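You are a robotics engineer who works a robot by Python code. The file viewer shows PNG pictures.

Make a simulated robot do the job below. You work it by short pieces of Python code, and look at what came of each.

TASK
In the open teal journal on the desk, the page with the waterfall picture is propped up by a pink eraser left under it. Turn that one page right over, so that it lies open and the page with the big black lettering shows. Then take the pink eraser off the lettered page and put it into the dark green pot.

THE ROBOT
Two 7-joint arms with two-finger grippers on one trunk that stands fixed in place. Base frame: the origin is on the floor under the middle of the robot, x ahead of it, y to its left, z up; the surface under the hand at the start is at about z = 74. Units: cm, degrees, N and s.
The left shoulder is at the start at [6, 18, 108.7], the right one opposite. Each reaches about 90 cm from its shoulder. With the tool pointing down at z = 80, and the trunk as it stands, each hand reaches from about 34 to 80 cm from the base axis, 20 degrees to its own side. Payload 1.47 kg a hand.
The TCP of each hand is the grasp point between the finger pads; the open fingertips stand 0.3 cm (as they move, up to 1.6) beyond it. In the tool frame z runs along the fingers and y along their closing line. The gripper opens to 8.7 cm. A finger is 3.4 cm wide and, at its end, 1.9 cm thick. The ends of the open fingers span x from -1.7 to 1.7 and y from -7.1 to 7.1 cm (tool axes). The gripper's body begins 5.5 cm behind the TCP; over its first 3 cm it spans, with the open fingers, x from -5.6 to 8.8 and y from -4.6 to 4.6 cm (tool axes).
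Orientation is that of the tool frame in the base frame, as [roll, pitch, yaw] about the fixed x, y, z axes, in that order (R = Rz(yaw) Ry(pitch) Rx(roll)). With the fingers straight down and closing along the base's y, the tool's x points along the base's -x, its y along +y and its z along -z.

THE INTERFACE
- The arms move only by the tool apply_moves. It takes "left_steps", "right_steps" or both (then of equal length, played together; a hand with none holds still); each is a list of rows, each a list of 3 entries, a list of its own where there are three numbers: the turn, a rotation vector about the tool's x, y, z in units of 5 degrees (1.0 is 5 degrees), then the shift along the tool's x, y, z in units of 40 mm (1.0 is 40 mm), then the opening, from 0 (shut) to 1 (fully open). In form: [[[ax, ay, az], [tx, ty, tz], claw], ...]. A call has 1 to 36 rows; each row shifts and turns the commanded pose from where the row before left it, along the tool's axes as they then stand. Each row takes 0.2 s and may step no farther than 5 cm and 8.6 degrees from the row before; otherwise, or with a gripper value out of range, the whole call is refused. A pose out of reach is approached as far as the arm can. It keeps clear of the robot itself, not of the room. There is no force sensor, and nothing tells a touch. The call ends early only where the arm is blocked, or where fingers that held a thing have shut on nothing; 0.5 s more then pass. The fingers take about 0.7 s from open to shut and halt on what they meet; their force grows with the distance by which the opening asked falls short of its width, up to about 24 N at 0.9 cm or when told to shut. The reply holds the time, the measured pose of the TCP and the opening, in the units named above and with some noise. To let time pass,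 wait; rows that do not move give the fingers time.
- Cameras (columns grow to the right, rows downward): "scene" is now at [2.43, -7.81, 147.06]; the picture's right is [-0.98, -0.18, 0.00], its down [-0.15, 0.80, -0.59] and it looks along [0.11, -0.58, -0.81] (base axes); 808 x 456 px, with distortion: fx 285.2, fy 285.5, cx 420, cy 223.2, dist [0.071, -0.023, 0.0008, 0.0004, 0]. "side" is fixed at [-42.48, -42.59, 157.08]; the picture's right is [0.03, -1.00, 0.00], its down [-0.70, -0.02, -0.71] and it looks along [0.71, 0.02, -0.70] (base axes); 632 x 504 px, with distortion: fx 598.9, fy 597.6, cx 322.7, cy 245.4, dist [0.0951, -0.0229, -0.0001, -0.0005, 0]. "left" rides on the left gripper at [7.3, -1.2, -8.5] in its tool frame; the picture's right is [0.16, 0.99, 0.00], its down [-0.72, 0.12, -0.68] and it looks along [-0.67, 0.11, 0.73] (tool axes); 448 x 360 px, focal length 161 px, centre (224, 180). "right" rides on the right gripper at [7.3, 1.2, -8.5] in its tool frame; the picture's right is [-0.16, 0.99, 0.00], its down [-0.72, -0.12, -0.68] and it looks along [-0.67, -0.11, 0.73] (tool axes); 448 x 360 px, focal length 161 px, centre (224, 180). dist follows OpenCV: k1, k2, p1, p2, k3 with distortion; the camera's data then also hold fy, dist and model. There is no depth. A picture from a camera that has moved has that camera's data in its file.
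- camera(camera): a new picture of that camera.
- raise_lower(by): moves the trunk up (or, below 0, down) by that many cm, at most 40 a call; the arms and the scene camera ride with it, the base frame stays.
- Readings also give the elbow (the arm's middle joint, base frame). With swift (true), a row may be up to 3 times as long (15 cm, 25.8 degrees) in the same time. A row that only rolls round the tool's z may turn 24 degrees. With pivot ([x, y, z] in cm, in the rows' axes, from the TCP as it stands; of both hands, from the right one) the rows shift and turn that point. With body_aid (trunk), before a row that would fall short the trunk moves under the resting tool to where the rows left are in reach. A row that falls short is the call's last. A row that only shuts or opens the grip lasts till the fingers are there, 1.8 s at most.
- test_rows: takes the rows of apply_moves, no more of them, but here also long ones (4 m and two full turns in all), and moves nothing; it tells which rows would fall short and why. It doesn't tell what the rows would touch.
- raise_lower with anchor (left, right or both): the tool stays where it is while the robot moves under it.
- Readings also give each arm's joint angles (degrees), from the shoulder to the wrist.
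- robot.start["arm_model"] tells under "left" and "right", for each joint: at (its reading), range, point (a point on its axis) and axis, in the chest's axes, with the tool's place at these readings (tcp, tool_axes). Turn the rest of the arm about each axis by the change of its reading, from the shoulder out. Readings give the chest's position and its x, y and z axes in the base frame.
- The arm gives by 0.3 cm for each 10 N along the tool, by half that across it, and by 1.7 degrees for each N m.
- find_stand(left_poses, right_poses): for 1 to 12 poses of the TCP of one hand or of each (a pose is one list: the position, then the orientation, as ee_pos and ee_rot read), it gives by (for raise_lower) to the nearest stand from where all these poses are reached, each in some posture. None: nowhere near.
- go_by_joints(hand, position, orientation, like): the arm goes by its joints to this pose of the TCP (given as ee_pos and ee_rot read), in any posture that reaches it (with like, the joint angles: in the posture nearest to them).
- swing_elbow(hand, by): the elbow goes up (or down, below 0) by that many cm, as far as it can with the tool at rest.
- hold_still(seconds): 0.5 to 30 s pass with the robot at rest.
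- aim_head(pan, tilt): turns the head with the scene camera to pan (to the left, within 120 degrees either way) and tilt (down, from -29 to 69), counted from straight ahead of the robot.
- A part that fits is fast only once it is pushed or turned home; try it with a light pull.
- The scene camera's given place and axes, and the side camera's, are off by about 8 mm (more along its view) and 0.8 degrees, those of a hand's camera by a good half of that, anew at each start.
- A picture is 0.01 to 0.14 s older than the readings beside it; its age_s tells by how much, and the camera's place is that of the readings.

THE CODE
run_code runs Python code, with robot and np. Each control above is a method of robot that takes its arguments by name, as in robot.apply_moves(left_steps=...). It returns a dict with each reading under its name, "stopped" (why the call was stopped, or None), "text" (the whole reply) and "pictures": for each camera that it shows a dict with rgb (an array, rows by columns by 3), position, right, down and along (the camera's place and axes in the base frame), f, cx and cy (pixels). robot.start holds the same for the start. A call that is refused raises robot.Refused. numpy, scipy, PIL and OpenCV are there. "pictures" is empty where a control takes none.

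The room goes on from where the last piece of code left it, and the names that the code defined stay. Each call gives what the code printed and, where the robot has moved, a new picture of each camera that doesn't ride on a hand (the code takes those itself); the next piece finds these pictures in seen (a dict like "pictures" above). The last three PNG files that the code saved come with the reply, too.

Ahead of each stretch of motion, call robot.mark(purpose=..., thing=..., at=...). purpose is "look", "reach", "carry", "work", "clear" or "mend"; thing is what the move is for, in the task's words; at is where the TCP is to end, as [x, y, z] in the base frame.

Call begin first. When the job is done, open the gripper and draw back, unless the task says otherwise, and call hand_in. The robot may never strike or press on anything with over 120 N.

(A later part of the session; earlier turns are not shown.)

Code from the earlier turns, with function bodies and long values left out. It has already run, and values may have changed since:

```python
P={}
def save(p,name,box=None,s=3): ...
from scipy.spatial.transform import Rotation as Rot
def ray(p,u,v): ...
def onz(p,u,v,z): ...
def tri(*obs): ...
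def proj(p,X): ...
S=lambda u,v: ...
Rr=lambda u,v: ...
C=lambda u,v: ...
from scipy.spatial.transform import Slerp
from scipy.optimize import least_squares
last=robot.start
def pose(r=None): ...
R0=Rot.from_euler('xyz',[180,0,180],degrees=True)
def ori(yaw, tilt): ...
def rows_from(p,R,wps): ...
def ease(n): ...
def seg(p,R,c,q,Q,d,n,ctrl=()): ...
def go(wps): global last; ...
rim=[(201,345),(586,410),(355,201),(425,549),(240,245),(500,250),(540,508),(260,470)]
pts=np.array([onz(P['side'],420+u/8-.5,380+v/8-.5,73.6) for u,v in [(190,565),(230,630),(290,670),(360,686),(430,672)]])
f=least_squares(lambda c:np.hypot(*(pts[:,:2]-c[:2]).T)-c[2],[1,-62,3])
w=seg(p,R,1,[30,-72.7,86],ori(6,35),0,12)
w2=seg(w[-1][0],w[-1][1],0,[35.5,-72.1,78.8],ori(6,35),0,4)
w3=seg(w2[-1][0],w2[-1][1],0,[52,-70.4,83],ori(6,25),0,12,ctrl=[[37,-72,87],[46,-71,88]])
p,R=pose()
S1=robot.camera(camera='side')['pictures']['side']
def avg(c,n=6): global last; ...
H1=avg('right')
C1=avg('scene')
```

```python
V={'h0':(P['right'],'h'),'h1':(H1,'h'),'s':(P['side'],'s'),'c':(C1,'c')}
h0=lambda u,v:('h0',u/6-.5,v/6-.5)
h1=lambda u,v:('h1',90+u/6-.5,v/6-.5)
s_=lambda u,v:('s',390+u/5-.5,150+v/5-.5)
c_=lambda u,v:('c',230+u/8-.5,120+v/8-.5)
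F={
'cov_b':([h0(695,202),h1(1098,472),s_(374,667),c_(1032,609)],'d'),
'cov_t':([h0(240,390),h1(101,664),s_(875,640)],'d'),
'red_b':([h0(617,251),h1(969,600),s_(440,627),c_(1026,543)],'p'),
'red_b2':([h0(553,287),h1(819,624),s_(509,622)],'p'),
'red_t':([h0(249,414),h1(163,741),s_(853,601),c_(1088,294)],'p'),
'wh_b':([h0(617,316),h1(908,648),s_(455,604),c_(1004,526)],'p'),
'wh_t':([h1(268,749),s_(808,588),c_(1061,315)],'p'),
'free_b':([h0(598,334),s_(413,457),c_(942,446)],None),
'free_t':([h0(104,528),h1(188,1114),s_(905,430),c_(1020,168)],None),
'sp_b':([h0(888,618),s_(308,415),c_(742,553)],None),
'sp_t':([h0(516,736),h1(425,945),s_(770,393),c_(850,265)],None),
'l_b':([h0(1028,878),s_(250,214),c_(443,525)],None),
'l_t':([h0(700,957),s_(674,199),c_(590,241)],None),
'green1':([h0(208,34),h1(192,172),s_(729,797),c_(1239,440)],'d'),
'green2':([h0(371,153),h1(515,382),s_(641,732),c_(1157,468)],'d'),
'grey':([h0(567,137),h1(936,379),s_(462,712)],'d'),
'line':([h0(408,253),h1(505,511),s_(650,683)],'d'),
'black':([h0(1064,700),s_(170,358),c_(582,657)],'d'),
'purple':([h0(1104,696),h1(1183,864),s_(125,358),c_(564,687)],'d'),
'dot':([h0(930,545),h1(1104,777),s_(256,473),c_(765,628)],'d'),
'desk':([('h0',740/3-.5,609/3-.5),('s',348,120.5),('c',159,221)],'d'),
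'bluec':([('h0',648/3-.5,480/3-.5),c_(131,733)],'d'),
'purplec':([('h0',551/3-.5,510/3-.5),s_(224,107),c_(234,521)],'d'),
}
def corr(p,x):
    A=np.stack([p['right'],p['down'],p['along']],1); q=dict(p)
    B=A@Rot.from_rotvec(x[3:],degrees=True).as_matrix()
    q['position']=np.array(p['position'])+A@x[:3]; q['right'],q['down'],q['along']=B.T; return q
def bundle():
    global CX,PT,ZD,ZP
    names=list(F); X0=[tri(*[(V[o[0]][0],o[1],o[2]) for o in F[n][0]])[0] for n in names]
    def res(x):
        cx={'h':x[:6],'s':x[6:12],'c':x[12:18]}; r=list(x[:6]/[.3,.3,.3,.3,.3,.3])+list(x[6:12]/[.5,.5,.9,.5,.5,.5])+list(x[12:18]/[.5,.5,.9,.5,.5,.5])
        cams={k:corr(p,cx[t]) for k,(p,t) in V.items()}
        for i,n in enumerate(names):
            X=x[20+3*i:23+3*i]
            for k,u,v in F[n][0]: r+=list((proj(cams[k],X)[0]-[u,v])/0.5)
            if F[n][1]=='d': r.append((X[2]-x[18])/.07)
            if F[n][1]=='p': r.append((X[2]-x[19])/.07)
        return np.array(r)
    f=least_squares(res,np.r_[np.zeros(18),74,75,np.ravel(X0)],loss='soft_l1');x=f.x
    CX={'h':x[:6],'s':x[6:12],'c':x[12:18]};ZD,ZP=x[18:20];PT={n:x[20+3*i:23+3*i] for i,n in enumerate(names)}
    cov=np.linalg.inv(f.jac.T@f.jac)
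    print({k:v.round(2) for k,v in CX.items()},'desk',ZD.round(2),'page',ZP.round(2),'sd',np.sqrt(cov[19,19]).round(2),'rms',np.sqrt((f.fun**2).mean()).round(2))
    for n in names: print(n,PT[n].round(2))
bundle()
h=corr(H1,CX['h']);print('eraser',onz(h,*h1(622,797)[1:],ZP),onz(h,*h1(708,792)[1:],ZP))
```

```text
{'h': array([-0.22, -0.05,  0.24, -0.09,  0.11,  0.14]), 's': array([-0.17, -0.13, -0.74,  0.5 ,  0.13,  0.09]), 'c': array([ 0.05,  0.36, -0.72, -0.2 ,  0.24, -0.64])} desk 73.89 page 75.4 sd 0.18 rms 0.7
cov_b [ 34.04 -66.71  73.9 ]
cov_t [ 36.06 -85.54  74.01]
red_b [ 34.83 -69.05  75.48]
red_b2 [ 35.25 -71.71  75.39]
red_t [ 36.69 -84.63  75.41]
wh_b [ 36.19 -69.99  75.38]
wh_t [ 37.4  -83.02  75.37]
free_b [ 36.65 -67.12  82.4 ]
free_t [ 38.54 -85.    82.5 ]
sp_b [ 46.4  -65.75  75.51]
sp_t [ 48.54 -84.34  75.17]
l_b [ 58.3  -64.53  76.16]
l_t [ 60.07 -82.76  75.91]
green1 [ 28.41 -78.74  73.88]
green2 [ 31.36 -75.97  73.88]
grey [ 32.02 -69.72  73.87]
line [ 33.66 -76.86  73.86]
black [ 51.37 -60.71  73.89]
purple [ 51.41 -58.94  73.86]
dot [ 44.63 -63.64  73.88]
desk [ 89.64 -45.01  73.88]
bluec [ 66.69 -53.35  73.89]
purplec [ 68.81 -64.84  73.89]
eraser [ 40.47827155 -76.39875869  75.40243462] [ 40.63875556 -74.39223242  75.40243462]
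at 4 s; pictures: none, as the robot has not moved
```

```python
from scipy.ndimage import gaussian_filter1d
ex=np.array([np.cos(np.radians(6)),np.sin(np.radians(6)),0]);ez=np.array([0,0,1.]);O=np.array([47.15,-72.3,75.35])
Q=ori(6,35); tip=Q.apply([-1.7,0,1.3])
arc=lambda th,r=8.6:O+r*(-np.cos(np.radians(th))*ex+np.sin(np.radians(th))*ez)-tip
p,R=pose()
a0=arc(24); c1=a0-2.2*ex-1.6*ez
pts=[(1-u)**2*p+2*u*(1-u)*c1+u*u*a0 for u in np.linspace(0,1,60)]+[arc(t) for t in np.linspace(25,132,108)]
pts=np.array(pts); L=np.r_[0,np.cumsum(np.linalg.norm(np.diff(pts,axis=0),axis=1))]
W=[(np.array([np.interp(u*L[-1],L,pts[:,k]) for k in range(3)]),Q,0) for u in ease(25)]
edge=O-9.85*ex+7.1*ez
for w in W[:13]: print(w[0].round(1),'edge in tool',Q.inv().apply(edge-w[0]).round(1))
robot.mark(purpose="work",thing="page with the waterfall picture",at=W[-1][0].round(1).tolist())
go(W)
H2=avg('right',3); C2=avg('scene',3)
save(H2,'a.png',None,3); save(C2,'b.png',(230,120,410,220),8)
```

```text
[ 30.9 -72.5  84.6] edge in tool [-4.  -1.5  5.4]
[ 31.  -72.5  84.3] edge in tool [-4.  -1.5  5.1]
[ 31.3 -72.6  83.8] edge in tool [-4.1 -1.4  4.5]
[ 31.7 -72.7  83.2] edge in tool [-4.1 -1.2  3.8]
[ 32.2 -72.8  82.4] edge in tool [-4.2 -1.1  2.9]
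[ 32.8 -72.9  81.6] edge in tool [-4.2 -0.9  1.9]
[ 33.5 -73.1  80.7] edge in tool [-4.1 -0.7  0.7]
[ 34.4 -73.2  79.7] edge in tool [-4.  -0.4 -0.5]
[ 35.5 -73.3  78.9] edge in tool [-3.6 -0.2 -1.8]
[ 36.9 -73.4  78.7] edge in tool [-2.5 -0.  -2.8]
[ 37.7 -73.3  79.9] edge in tool [-1.2  0.  -2.3]
[ 38.6 -73.2  81.1] edge in tool [ 0.3 -0.  -1.8]
[ 39.7 -73.1  82.2] edge in tool [ 1.8  0.  -1.6]
clock: 8.8
left_ee_pos: [46.64, -2.5, 106.74]
left_ee_rot: [180.0, 0.0, 179.9]
left_finger_gap: 8.67
left_joint angles: [-31.8, 29.0, 0.2, 105.3, -20.1, 58.3, 44.5]
left_elbow: [24.03, 17.85, 140.52]
right_ee_pos: [50.77, -72.02, 81.65]
right_ee_rot: [-179.8, 35.3, -173.6]
right_finger_gap: 0.02
right_joint angles: [62.8, 56.5, 8.9, 55.1, 23.8, 40.3, -86.8]
right_elbow: [21.43, -50.4, 114.84]
right joints allow a turn about the tool's z of: [270.0, -120.0]
trunk travel left (down, up): [-8.6, 14.4]
chest position: [3.07, -0.02, 108.63]
chest axes: [[1.0, 0.0, -0.0001], [0.0, 1.0, 0.0], [0.0001, 0.0, 1.0]]
head pan, tilt: [-79.6, 53.9]
at 9 s; pictures: scene, side, a.png, b.png
```

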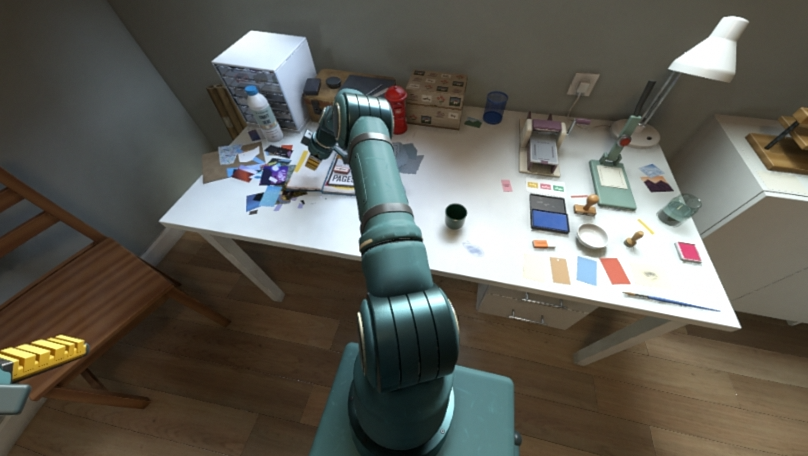

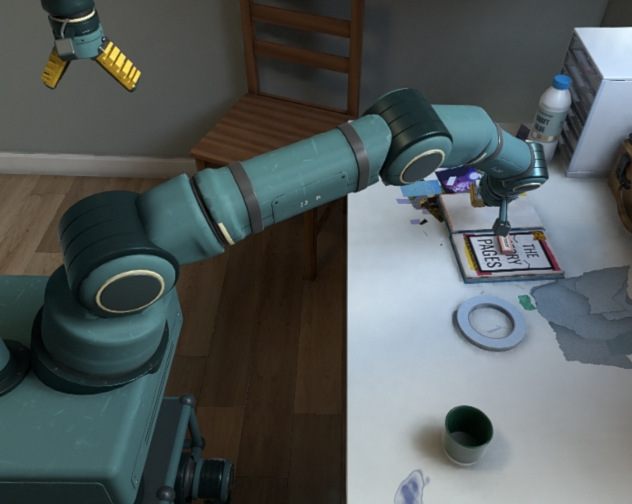

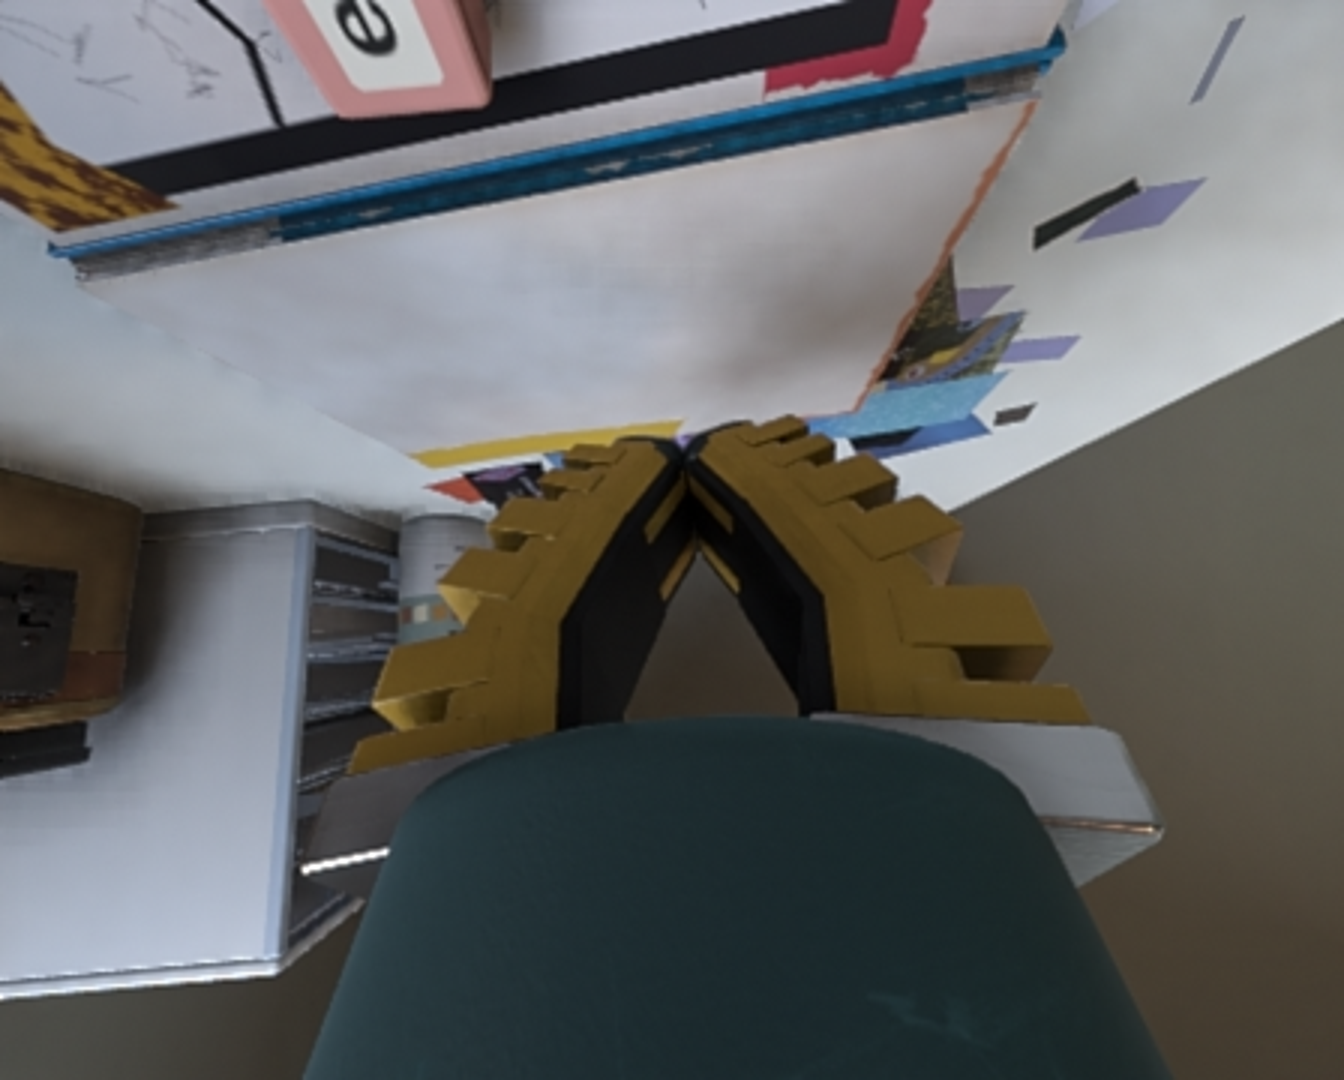

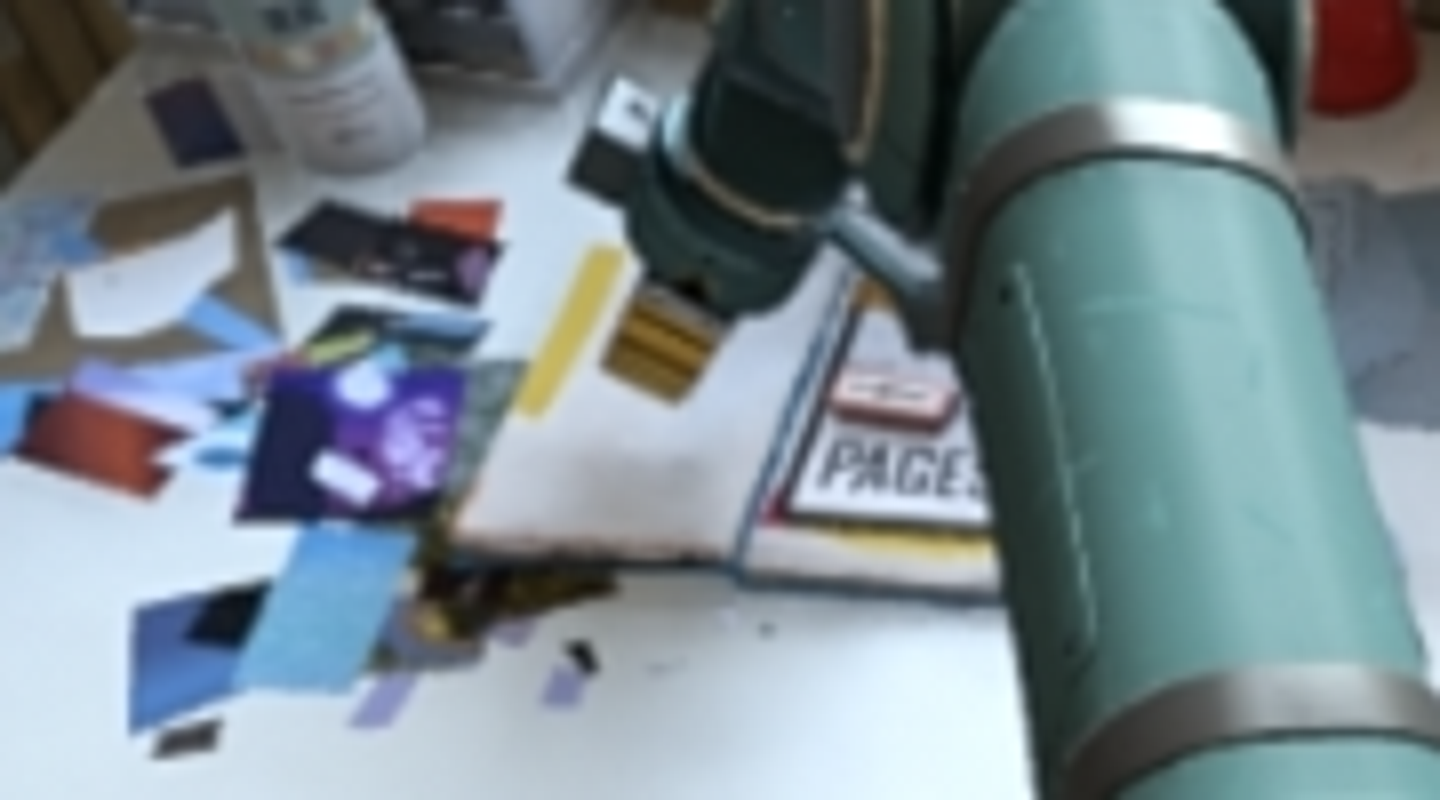

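```python
S2=avg('side',6)
V['h2']=(H2,'h'); h2=lambda u,v:('h2',u/3-.5,v/3-.5)
F['black'][0].append(h2(1084,213)); F['purple'][0].append(h2(1146,210))
F['brown']=([('h0',641/3-.5,464/3-.5),h2(1015,414),c_(186,739)],'d')
F['bluec'][0].append(h2(991,432))
F['purple2']=([('h0',593/3-.5,413/3-.5),h2(1040,349),s_(68,257),c_(383,702)],'d')
F['csp_b']=([h0(905,606),h2(1064,40),s_(298,432),c_(735,584)],None)
bundle()
h=corr(H2,CX['h'])
for z in (76.3,76.6,76.9): print('far top corners',z,onz(h,*h2(337,118)[1:],z).round(2),onz(h,*h2(490,106)[1:],z).round(2),'side',onz(h,*h2(262,0)[1:],z).round(2))
h=corr(H1,CX['h']);print('near bottom',onz(h,*h1(622,797)[1:],ZP),onz(h,*h1(708,792)[1:],ZP))
save(S2,'a.png',(470,220,550,290),14); save(C2,'b.png',(320,155,360,185),28); save(H1,'c.png',(180,120,225,160),24)
```

```text
{'h': array([-0.19, -0.39,  0.52, -0.12,  0.36, -0.11]), 's': array([-0.02, -0.17, -0.51,  0.35, -0.02, -0.18]), 'c': array([ 0.07,  0.45, -0.15, -0.18,  0.15, -0.99])} desk 73.58 page 75.08 sd 0.2 rms 0.79
cov_b [ 34.15 -66.65  73.58]
cov_t [ 36.28 -85.41  73.71]
red_b [ 34.95 -68.97  75.15]
red_b2 [ 35.39 -71.61  75.07]
red_t [ 36.91 -84.49  75.1 ]
wh_b [ 36.31 -69.9   75.05]
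wh_t [ 37.63 -82.89  75.05]
free_b [ 36.74 -66.96  82.12]
free_t [ 38.74 -84.83  82.18]
sp_b [ 46.45 -65.56  75.23]
sp_t [ 48.7  -84.13  74.88]
l_b [ 58.28 -64.27  75.89]
l_t [ 60.19 -82.48  75.6 ]
green1 [ 28.61 -78.65  73.58]
green2 [ 31.53 -75.88  73.58]
grey [ 32.15 -69.65  73.55]
line [ 33.83 -76.75  73.55]
black [ 51.24 -60.41  73.63]
purple [ 51.32 -58.68  73.61]
dot [ 44.69 -63.51  73.56]
desk [ 89.29 -44.63  73.58]
bluec [ 66.61 -53.17  73.55]
purplec [ 68.76 -64.53  73.59]
brown [ 64.35 -53.34  73.56]
purple2 [ 57.92 -56.7   73.59]
csp_b [ 46.41 -65.01  74.81]
far top corners 76.3 [ 45.59 -76.31  76.3 ] [ 45.61 -74.15  76.3 ] side [ 44.32 -76.28  76.3 ]
far top corners 76.6 [ 45.38 -76.14  76.6 ] [ 45.4  -74.07  76.6 ] side [ 44.16 -76.12  76.6 ]
far top corners 76.9 [ 45.17 -75.98  76.9 ] [ 45.19 -73.99  76.9 ] side [ 44.   -75.96  76.9 ]
near bottom [ 40.63809198 -76.26416966  75.08042235] [ 40.77679802 -74.26280404  75.08042235]
at 9 s; pictures: a.png, b.png, c.png
```

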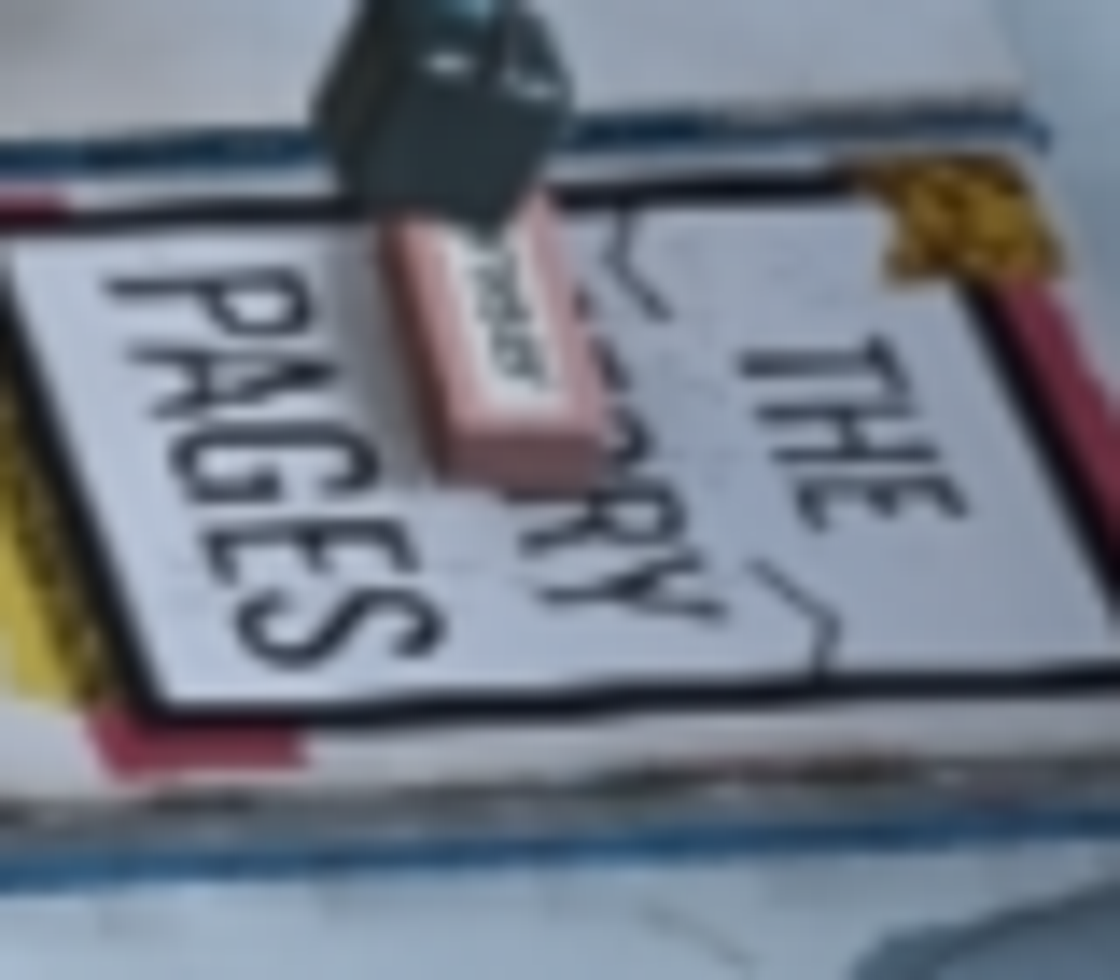

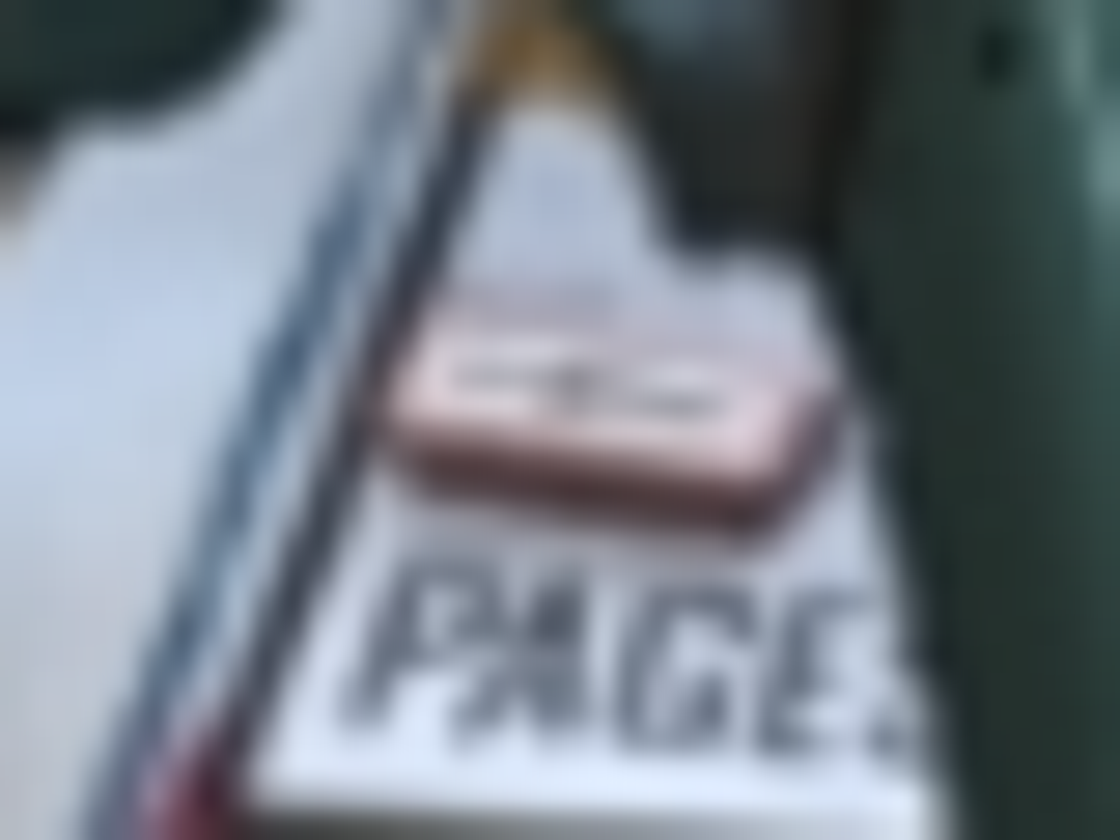

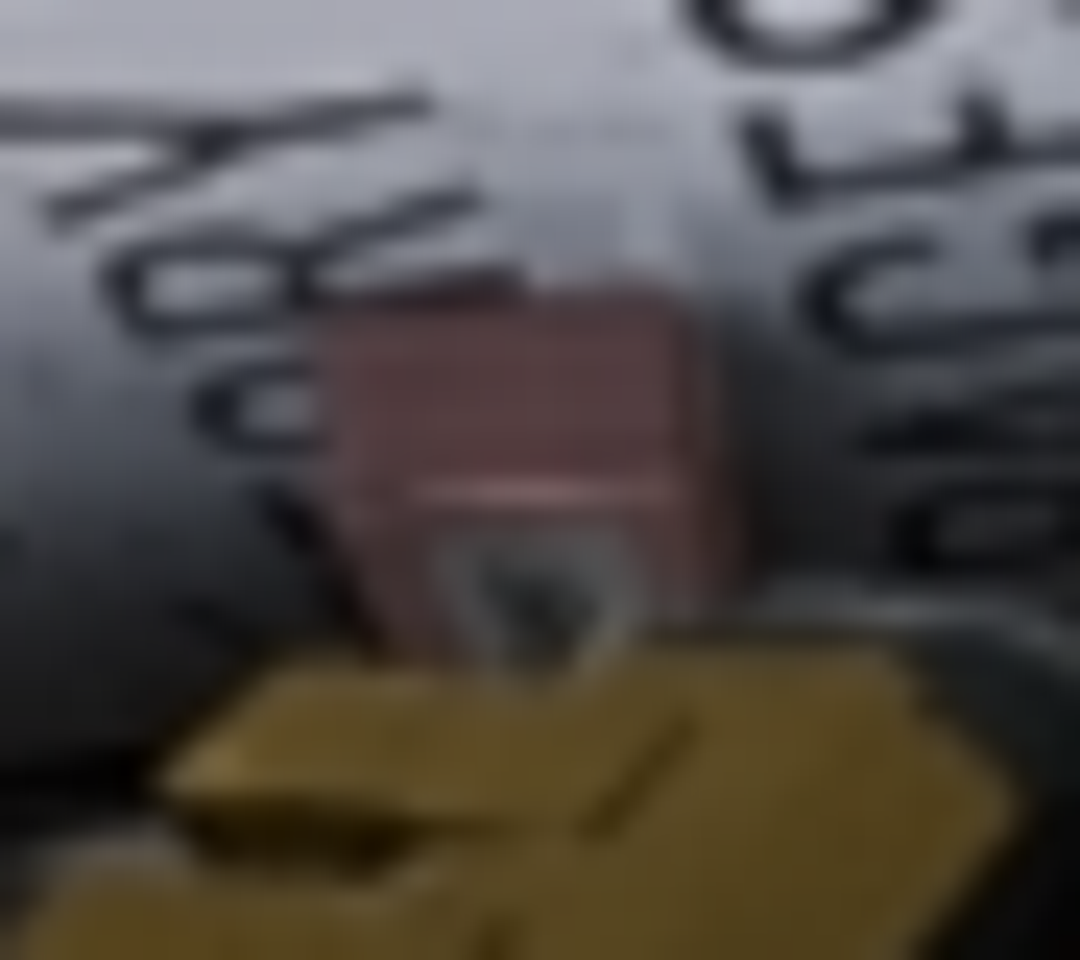

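```python
robot.mark(purpose="reach",thing="pink eraser",at=[42.75,-75.25,77.4])
p,R=pose(); QG=ori(0.5,25)
go(seg(p,R,0,[41.5,-75.25,80.3],QG,0.52,10,ctrl=[[43,-74.5,85]]))
H3=avg('right',4); C3=avg('scene',4); S3=avg('side',4); T3=pose(); print(T3[0],last['right_ee_rot'],last['right_finger_gap'])
save(H3,'a.png',(90,0,330,200),6); save(C3,'b.png',(300,130,380,200),14); save(P['right'],'c.png',(90,120,400,260),5)
```

```text
clock: 11.2
left_ee_pos: [46.63, -2.49, 106.75]
left_ee_rot: [180.0, 0.0, 179.9]
left_finger_gap: 8.67
left_joint angles: [-31.8, 29.0, 0.2, 105.3, -20.1, 58.3, 44.5]
left_elbow: [24.03, 17.85, 140.52]
right_ee_pos: [41.29, -75.06, 80.61]
right_ee_rot: [179.9, 25.3, -179.5]
right_finger_gap: 4.68
right_joint angles: [65.9, 52.5, 2.4, 60.7, 20.4, 40.6, -82.4]
right_elbow: [19.05, -51.48, 117.02]
right joints allow a turn about the tool's z of: [270.0, -120.0]
trunk travel left (down, up): [-8.6, 14.4]
chest position: [3.06, -0.02, 108.64]
chest axes: [[1.0, 0.0, 0.0], [0.0, 1.0, 0.0], [0.0, 0.0, 1.0]]
head pan, tilt: [-79.6, 53.9]
[ 41.29 -75.06  80.61] [179.9, 25.3, -179.5] 4.68
at 11 s; pictures: scene, side, a.png, b.png, c.png
```

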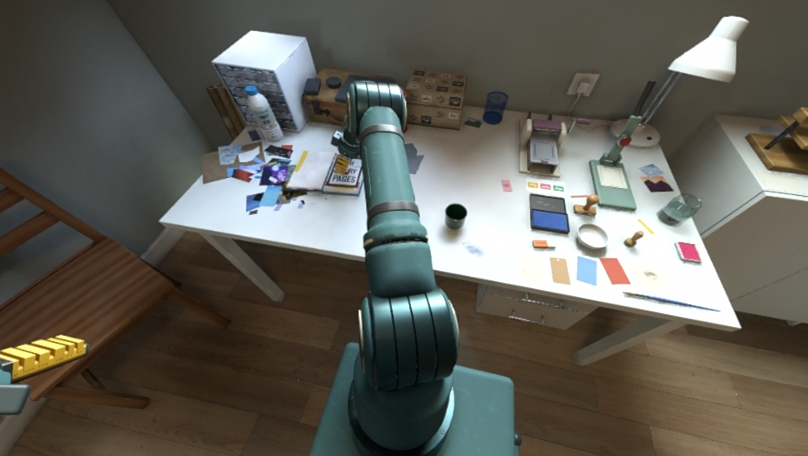

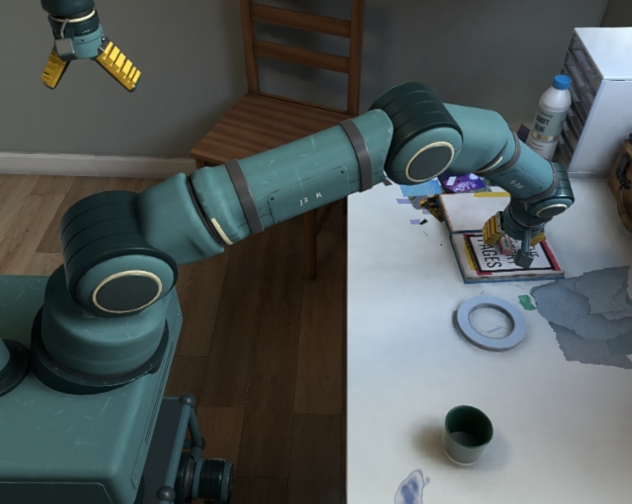

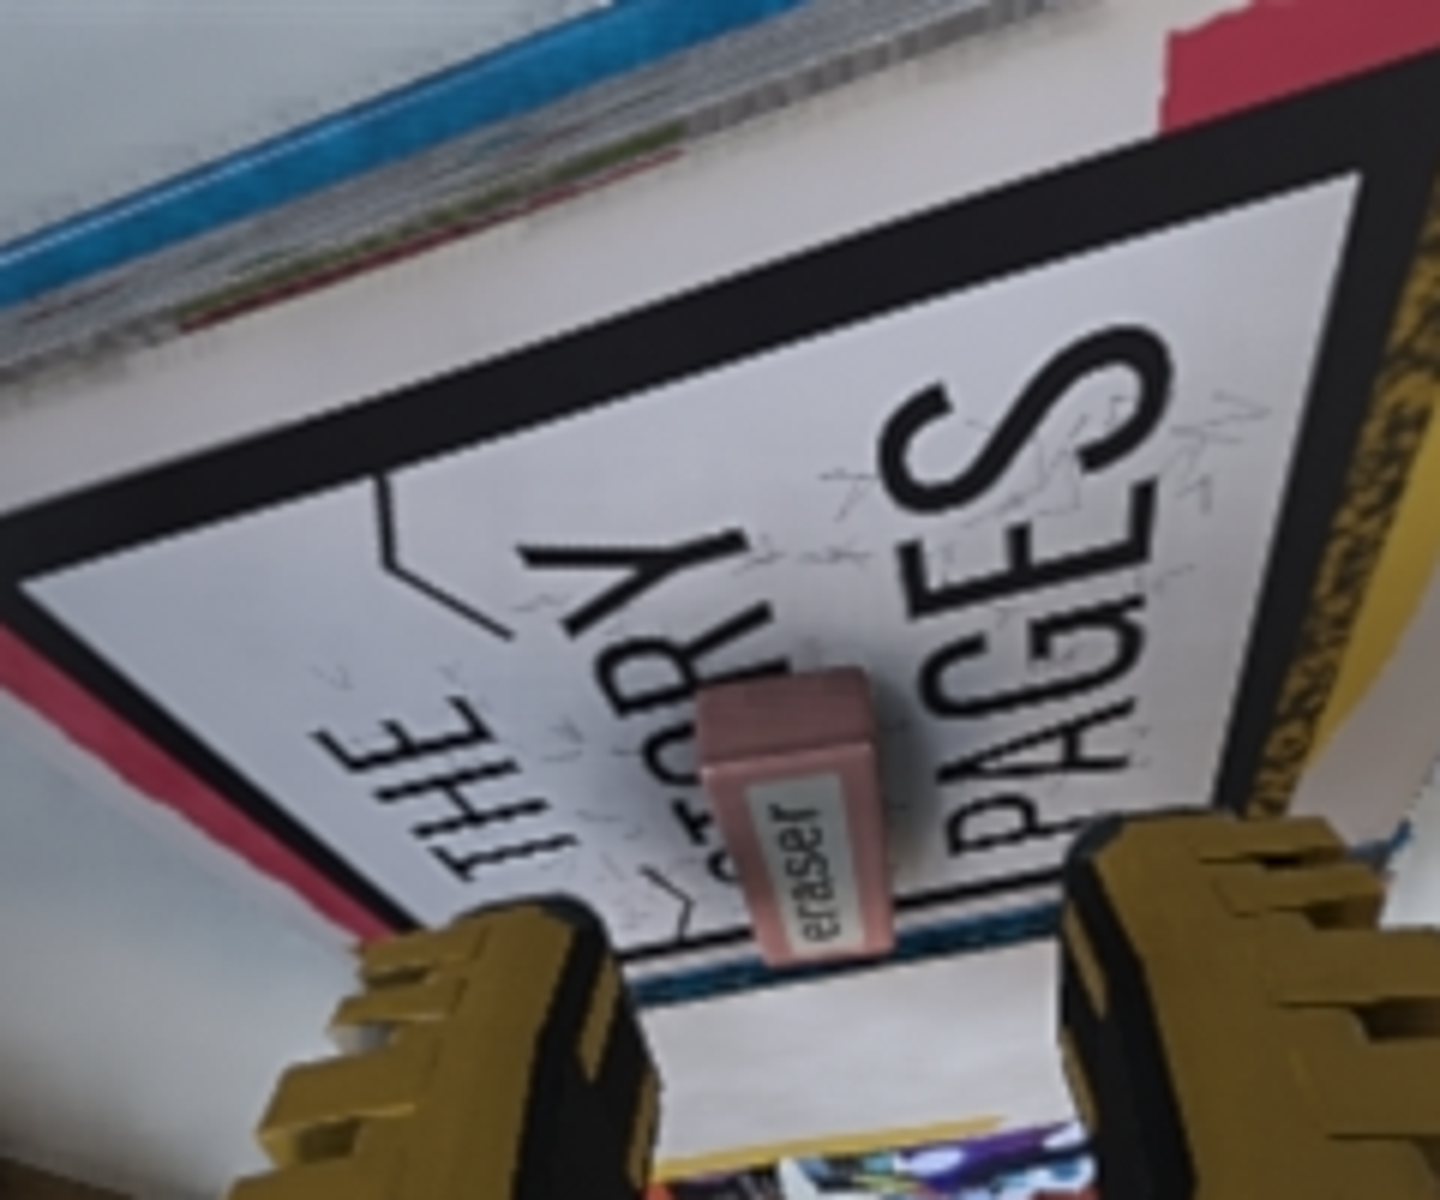

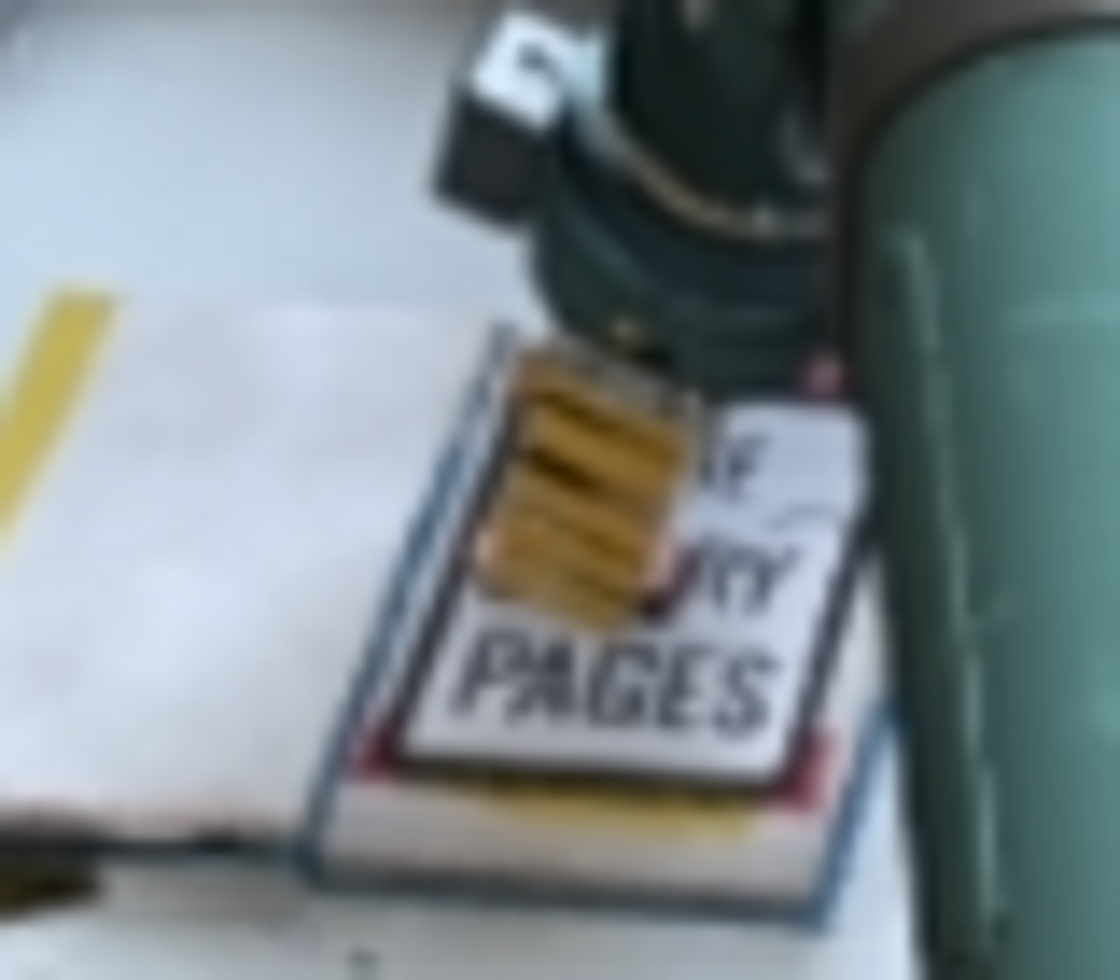

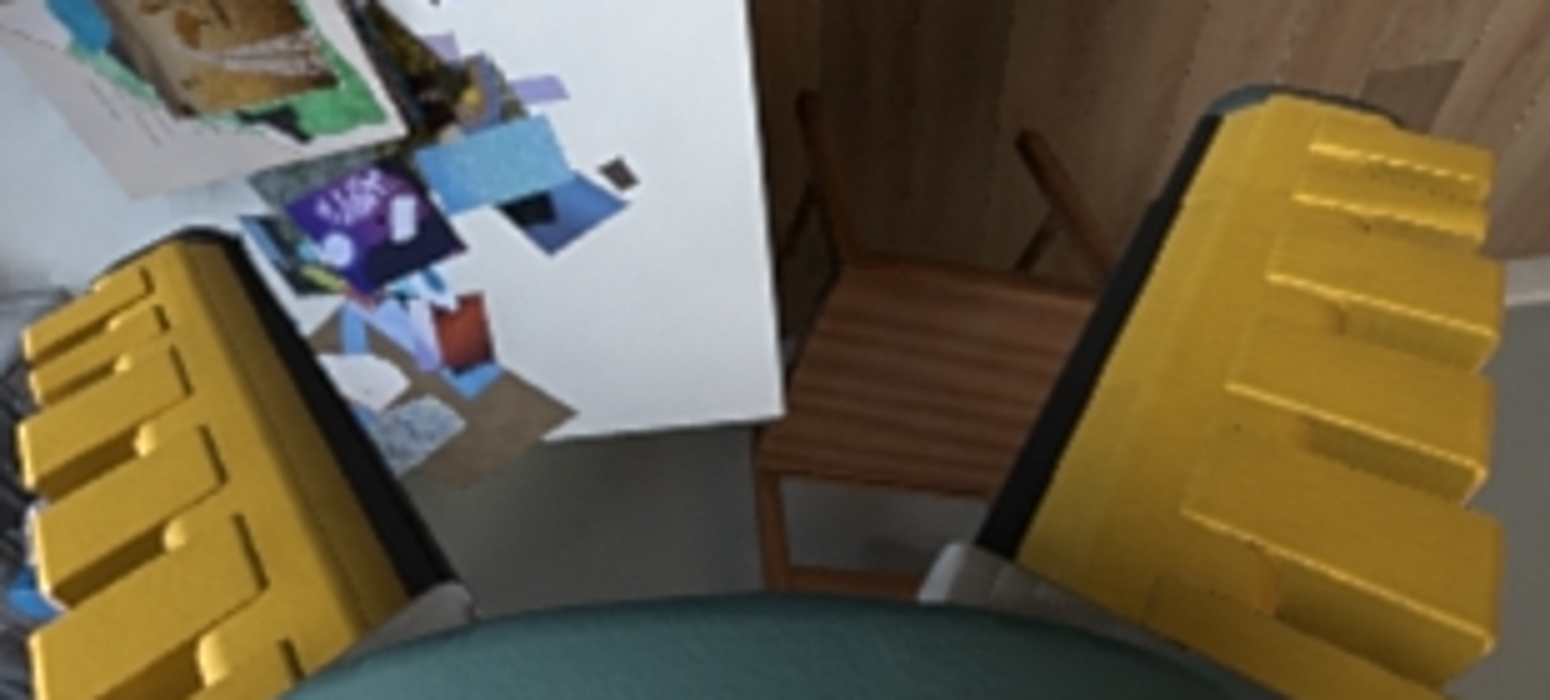

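```python
V['h3']=(H3,'h'); h3=lambda u,v:('h3',90+u/6-.5,v/6-.5)
h1z=lambda u,v:('h1',180+u/24-.5,120+v/24-.5); sz=lambda u,v:('s',470+u/14-.5,220+v/14-.5)
F['wh_b'][0].append(h3(1361,173));F['wh_t'][0].append(h3(17,584));F['red_b2'][0].append(h3(1170,33));F['csp_b'][0].append(h3(1408,828))
F['kink']=([h3(388,566),h1(466,755),sz(835,625)],'p')
F['kend']=([h3(513,636),h1(522,777),sz(752,567)],'p')
F['Y']=([h3(746,537),h1z(432,101),sz(535,597)],'p')
F['kink2']=([h3(690,902),h2(250,42),sz(612,262)],'p')
F['k2end']=([h3(680,937),h2(281,124),sz(622,208)],'p')
F['e_f1']=([h3(768,968),h2(337,118)],None);F['e_f2']=([h3(891,952),h2(490,106)],None)
F['e_n1']=([h3(703,768),h1z(335,505),sz(606,428)],None);F['e_n2']=([h3(868,742),h1z(685,488),sz(458,432)],None)
bundle()
h=corr(H3,CX['h']);print('near bottom',onz(h,*h3(697,686)[1:],ZP),onz(h,*h3(860,666)[1:],ZP))
def mirror(cam,T,a,b):
    p,R=T; out=[]
    (o1,d1),(o2,d2)=ray(cam,*a),ray(cam,*b)
    o1=R.inv().apply(o1-p);d1=R.inv().apply(d1);m=np.array([1,-1,1]);o2=R.inv().apply(o2-p)*m;d2=R.inv().apply(d2)*m
    t=np.linalg.lstsq(np.c_[d1,-d2],o2-o1,rcond=None)[0]; return (o1+t[0]*d1).round(2),(o2+t[1]*d2).round(2)
def bygap(cam,T,a,b,g):
    p,R=T
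    (o,d1),(_,d2)=ray(cam,*a),ray(cam,*b);o=R.inv().apply(o-p);d1=R.inv().apply(d1);d2=R.inv().apply(d2)
    d1/=d1[2];d2/=d2[2];t=g/abs(d1[1]-d2[1]);return (o+t*d1).round(2),(o+t*d2).round(2)
for cam in (H3,h):
    print('cam in tool',T3[1].inv().apply(cam['position']-T3[0]).round(2))
    print('pad tip near',bygap(cam,T3,h3(596,912)[1:],h3(1066,850)[1:],4.68))
    print('pad tip far',bygap(cam,T3,h3(660,1085)[1:],h3(1060,1040)[1:],4.68))
    print('rib',mirror(cam,T3,h3(412,1106)[1:],h3(1272,1002)[1:]))
c=corr(C3,CX['c'])
for z in (0.5,1.0,1.5):
    print(z,((proj(c,T3[0]+T3[1].apply([[1.7,4.3,z],[-1.7,4.3,z]]))+.5-[300,130])*14).round())
sc=corr(S3,CX['s'])
for z in (0.5,1.0,1.5):
    print(z,((proj(sc,T3[0]+T3[1].apply([[1.7,4.3,z],[1.7,2.4,z],[-1.7,4.3,z]]))+.5-[470,200])*14).round())
save(S3,'a.png',(470,200,560,280),14)
```

```text
{'h': array([-0.33, -0.64,  1.  , -0.37,  0.52, -0.41]), 's': array([ 0.01, -0.07,  0.25,  0.38,  0.05, -0.48]), 'c': array([-0.09,  0.5 ,  0.5 , -0.08, -0.01, -1.16])} desk 73.28 page 74.85 sd 0.16 rms 0.78
cov_b [ 34.58 -66.79  73.28]
cov_t [ 36.82 -85.53  73.46]
red_b [ 35.38 -69.09  74.89]
red_b2 [ 35.71 -71.67  74.85]
red_t [ 37.43 -84.6   74.86]
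wh_b [ 36.78 -69.96  74.83]
wh_t [ 38.31 -83.07  74.76]
free_b [ 37.13 -67.04  81.88]
free_t [ 39.24 -84.88  81.95]
sp_b [ 46.8  -65.64  75.01]
sp_t [ 49.14 -84.17  74.71]
l_b [ 58.6  -64.32  75.66]
l_t [ 60.64 -82.51  75.38]
green1 [ 29.12 -78.8   73.27]
green2 [ 32.03 -76.02  73.28]
grey [ 32.6  -69.79  73.25]
line [ 34.33 -76.88  73.27]
black [ 51.63 -60.57  73.31]
purple [ 51.71 -58.83  73.29]
dot [ 45.08 -63.63  73.27]
desk [ 89.54 -44.63  73.28]
bluec [ 66.96 -53.27  73.24]
purplec [ 69.16 -64.59  73.29]
brown [ 64.7  -53.45  73.25]
purple2 [ 58.3  -56.83  73.27]
csp_b [ 46.82 -65.17  74.5 ]
kink [ 38.73 -79.14  74.86]
kend [ 39.85 -78.25  74.84]
Y [ 39.07 -75.33  74.84]
kink2 [ 45.83 -77.57  74.84]
k2end [ 46.89 -77.99  74.85]
e_f1 [ 45.84 -76.27  76.3 ]
e_f2 [ 45.88 -74.21  76.25]
e_n1 [ 41.01 -76.28  76.14]
e_n2 [ 40.67 -74.27  76.39]
near bottom [ 41.01415011 -76.30637272  74.84545466] [ 41.08019791 -74.25071862  74.84545466]
cam in tool [ 7.28  1.13 -8.34]
pad tip near (array([ 2.34, -1.82, -0.01]), array([ 2.29,  2.86, -0.01]))
pad tip far (array([-0.14, -1.83,  0.04]), array([-0.19,  2.85,  0.04]))
rib (array([-0.91, -5.65,  1.1 ]), array([-0.91, -5.65,  1.09]))
cam in tool [ 7.12  0.78 -7.17]
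pad tip near (array([ 2.09, -2.12,  1.12]), array([2.09, 2.56, 1.12]))
pad tip far (array([-0.38, -2.09,  1.16]), array([-0.38,  2.59,  1.16]))
rib (array([ 0.76, -4.32, -0.  ]), array([ 0.81, -4.33,  0.04]))
0.5 [[621. 596.]
 [480. 530.]]
1.0 [[616. 608.]
 [476. 543.]]
1.5 [[611. 621.]
 [472. 556.]]
0.5 [[253. 578.]
 [399. 582.]
 [236. 343.]]
1.0 [[244. 592.]
 [389. 595.]
 [227. 357.]]
1.5 [[234. 605.]
 [378. 608.]
 [218. 371.]]
at 11 s; pictures: a.png
```

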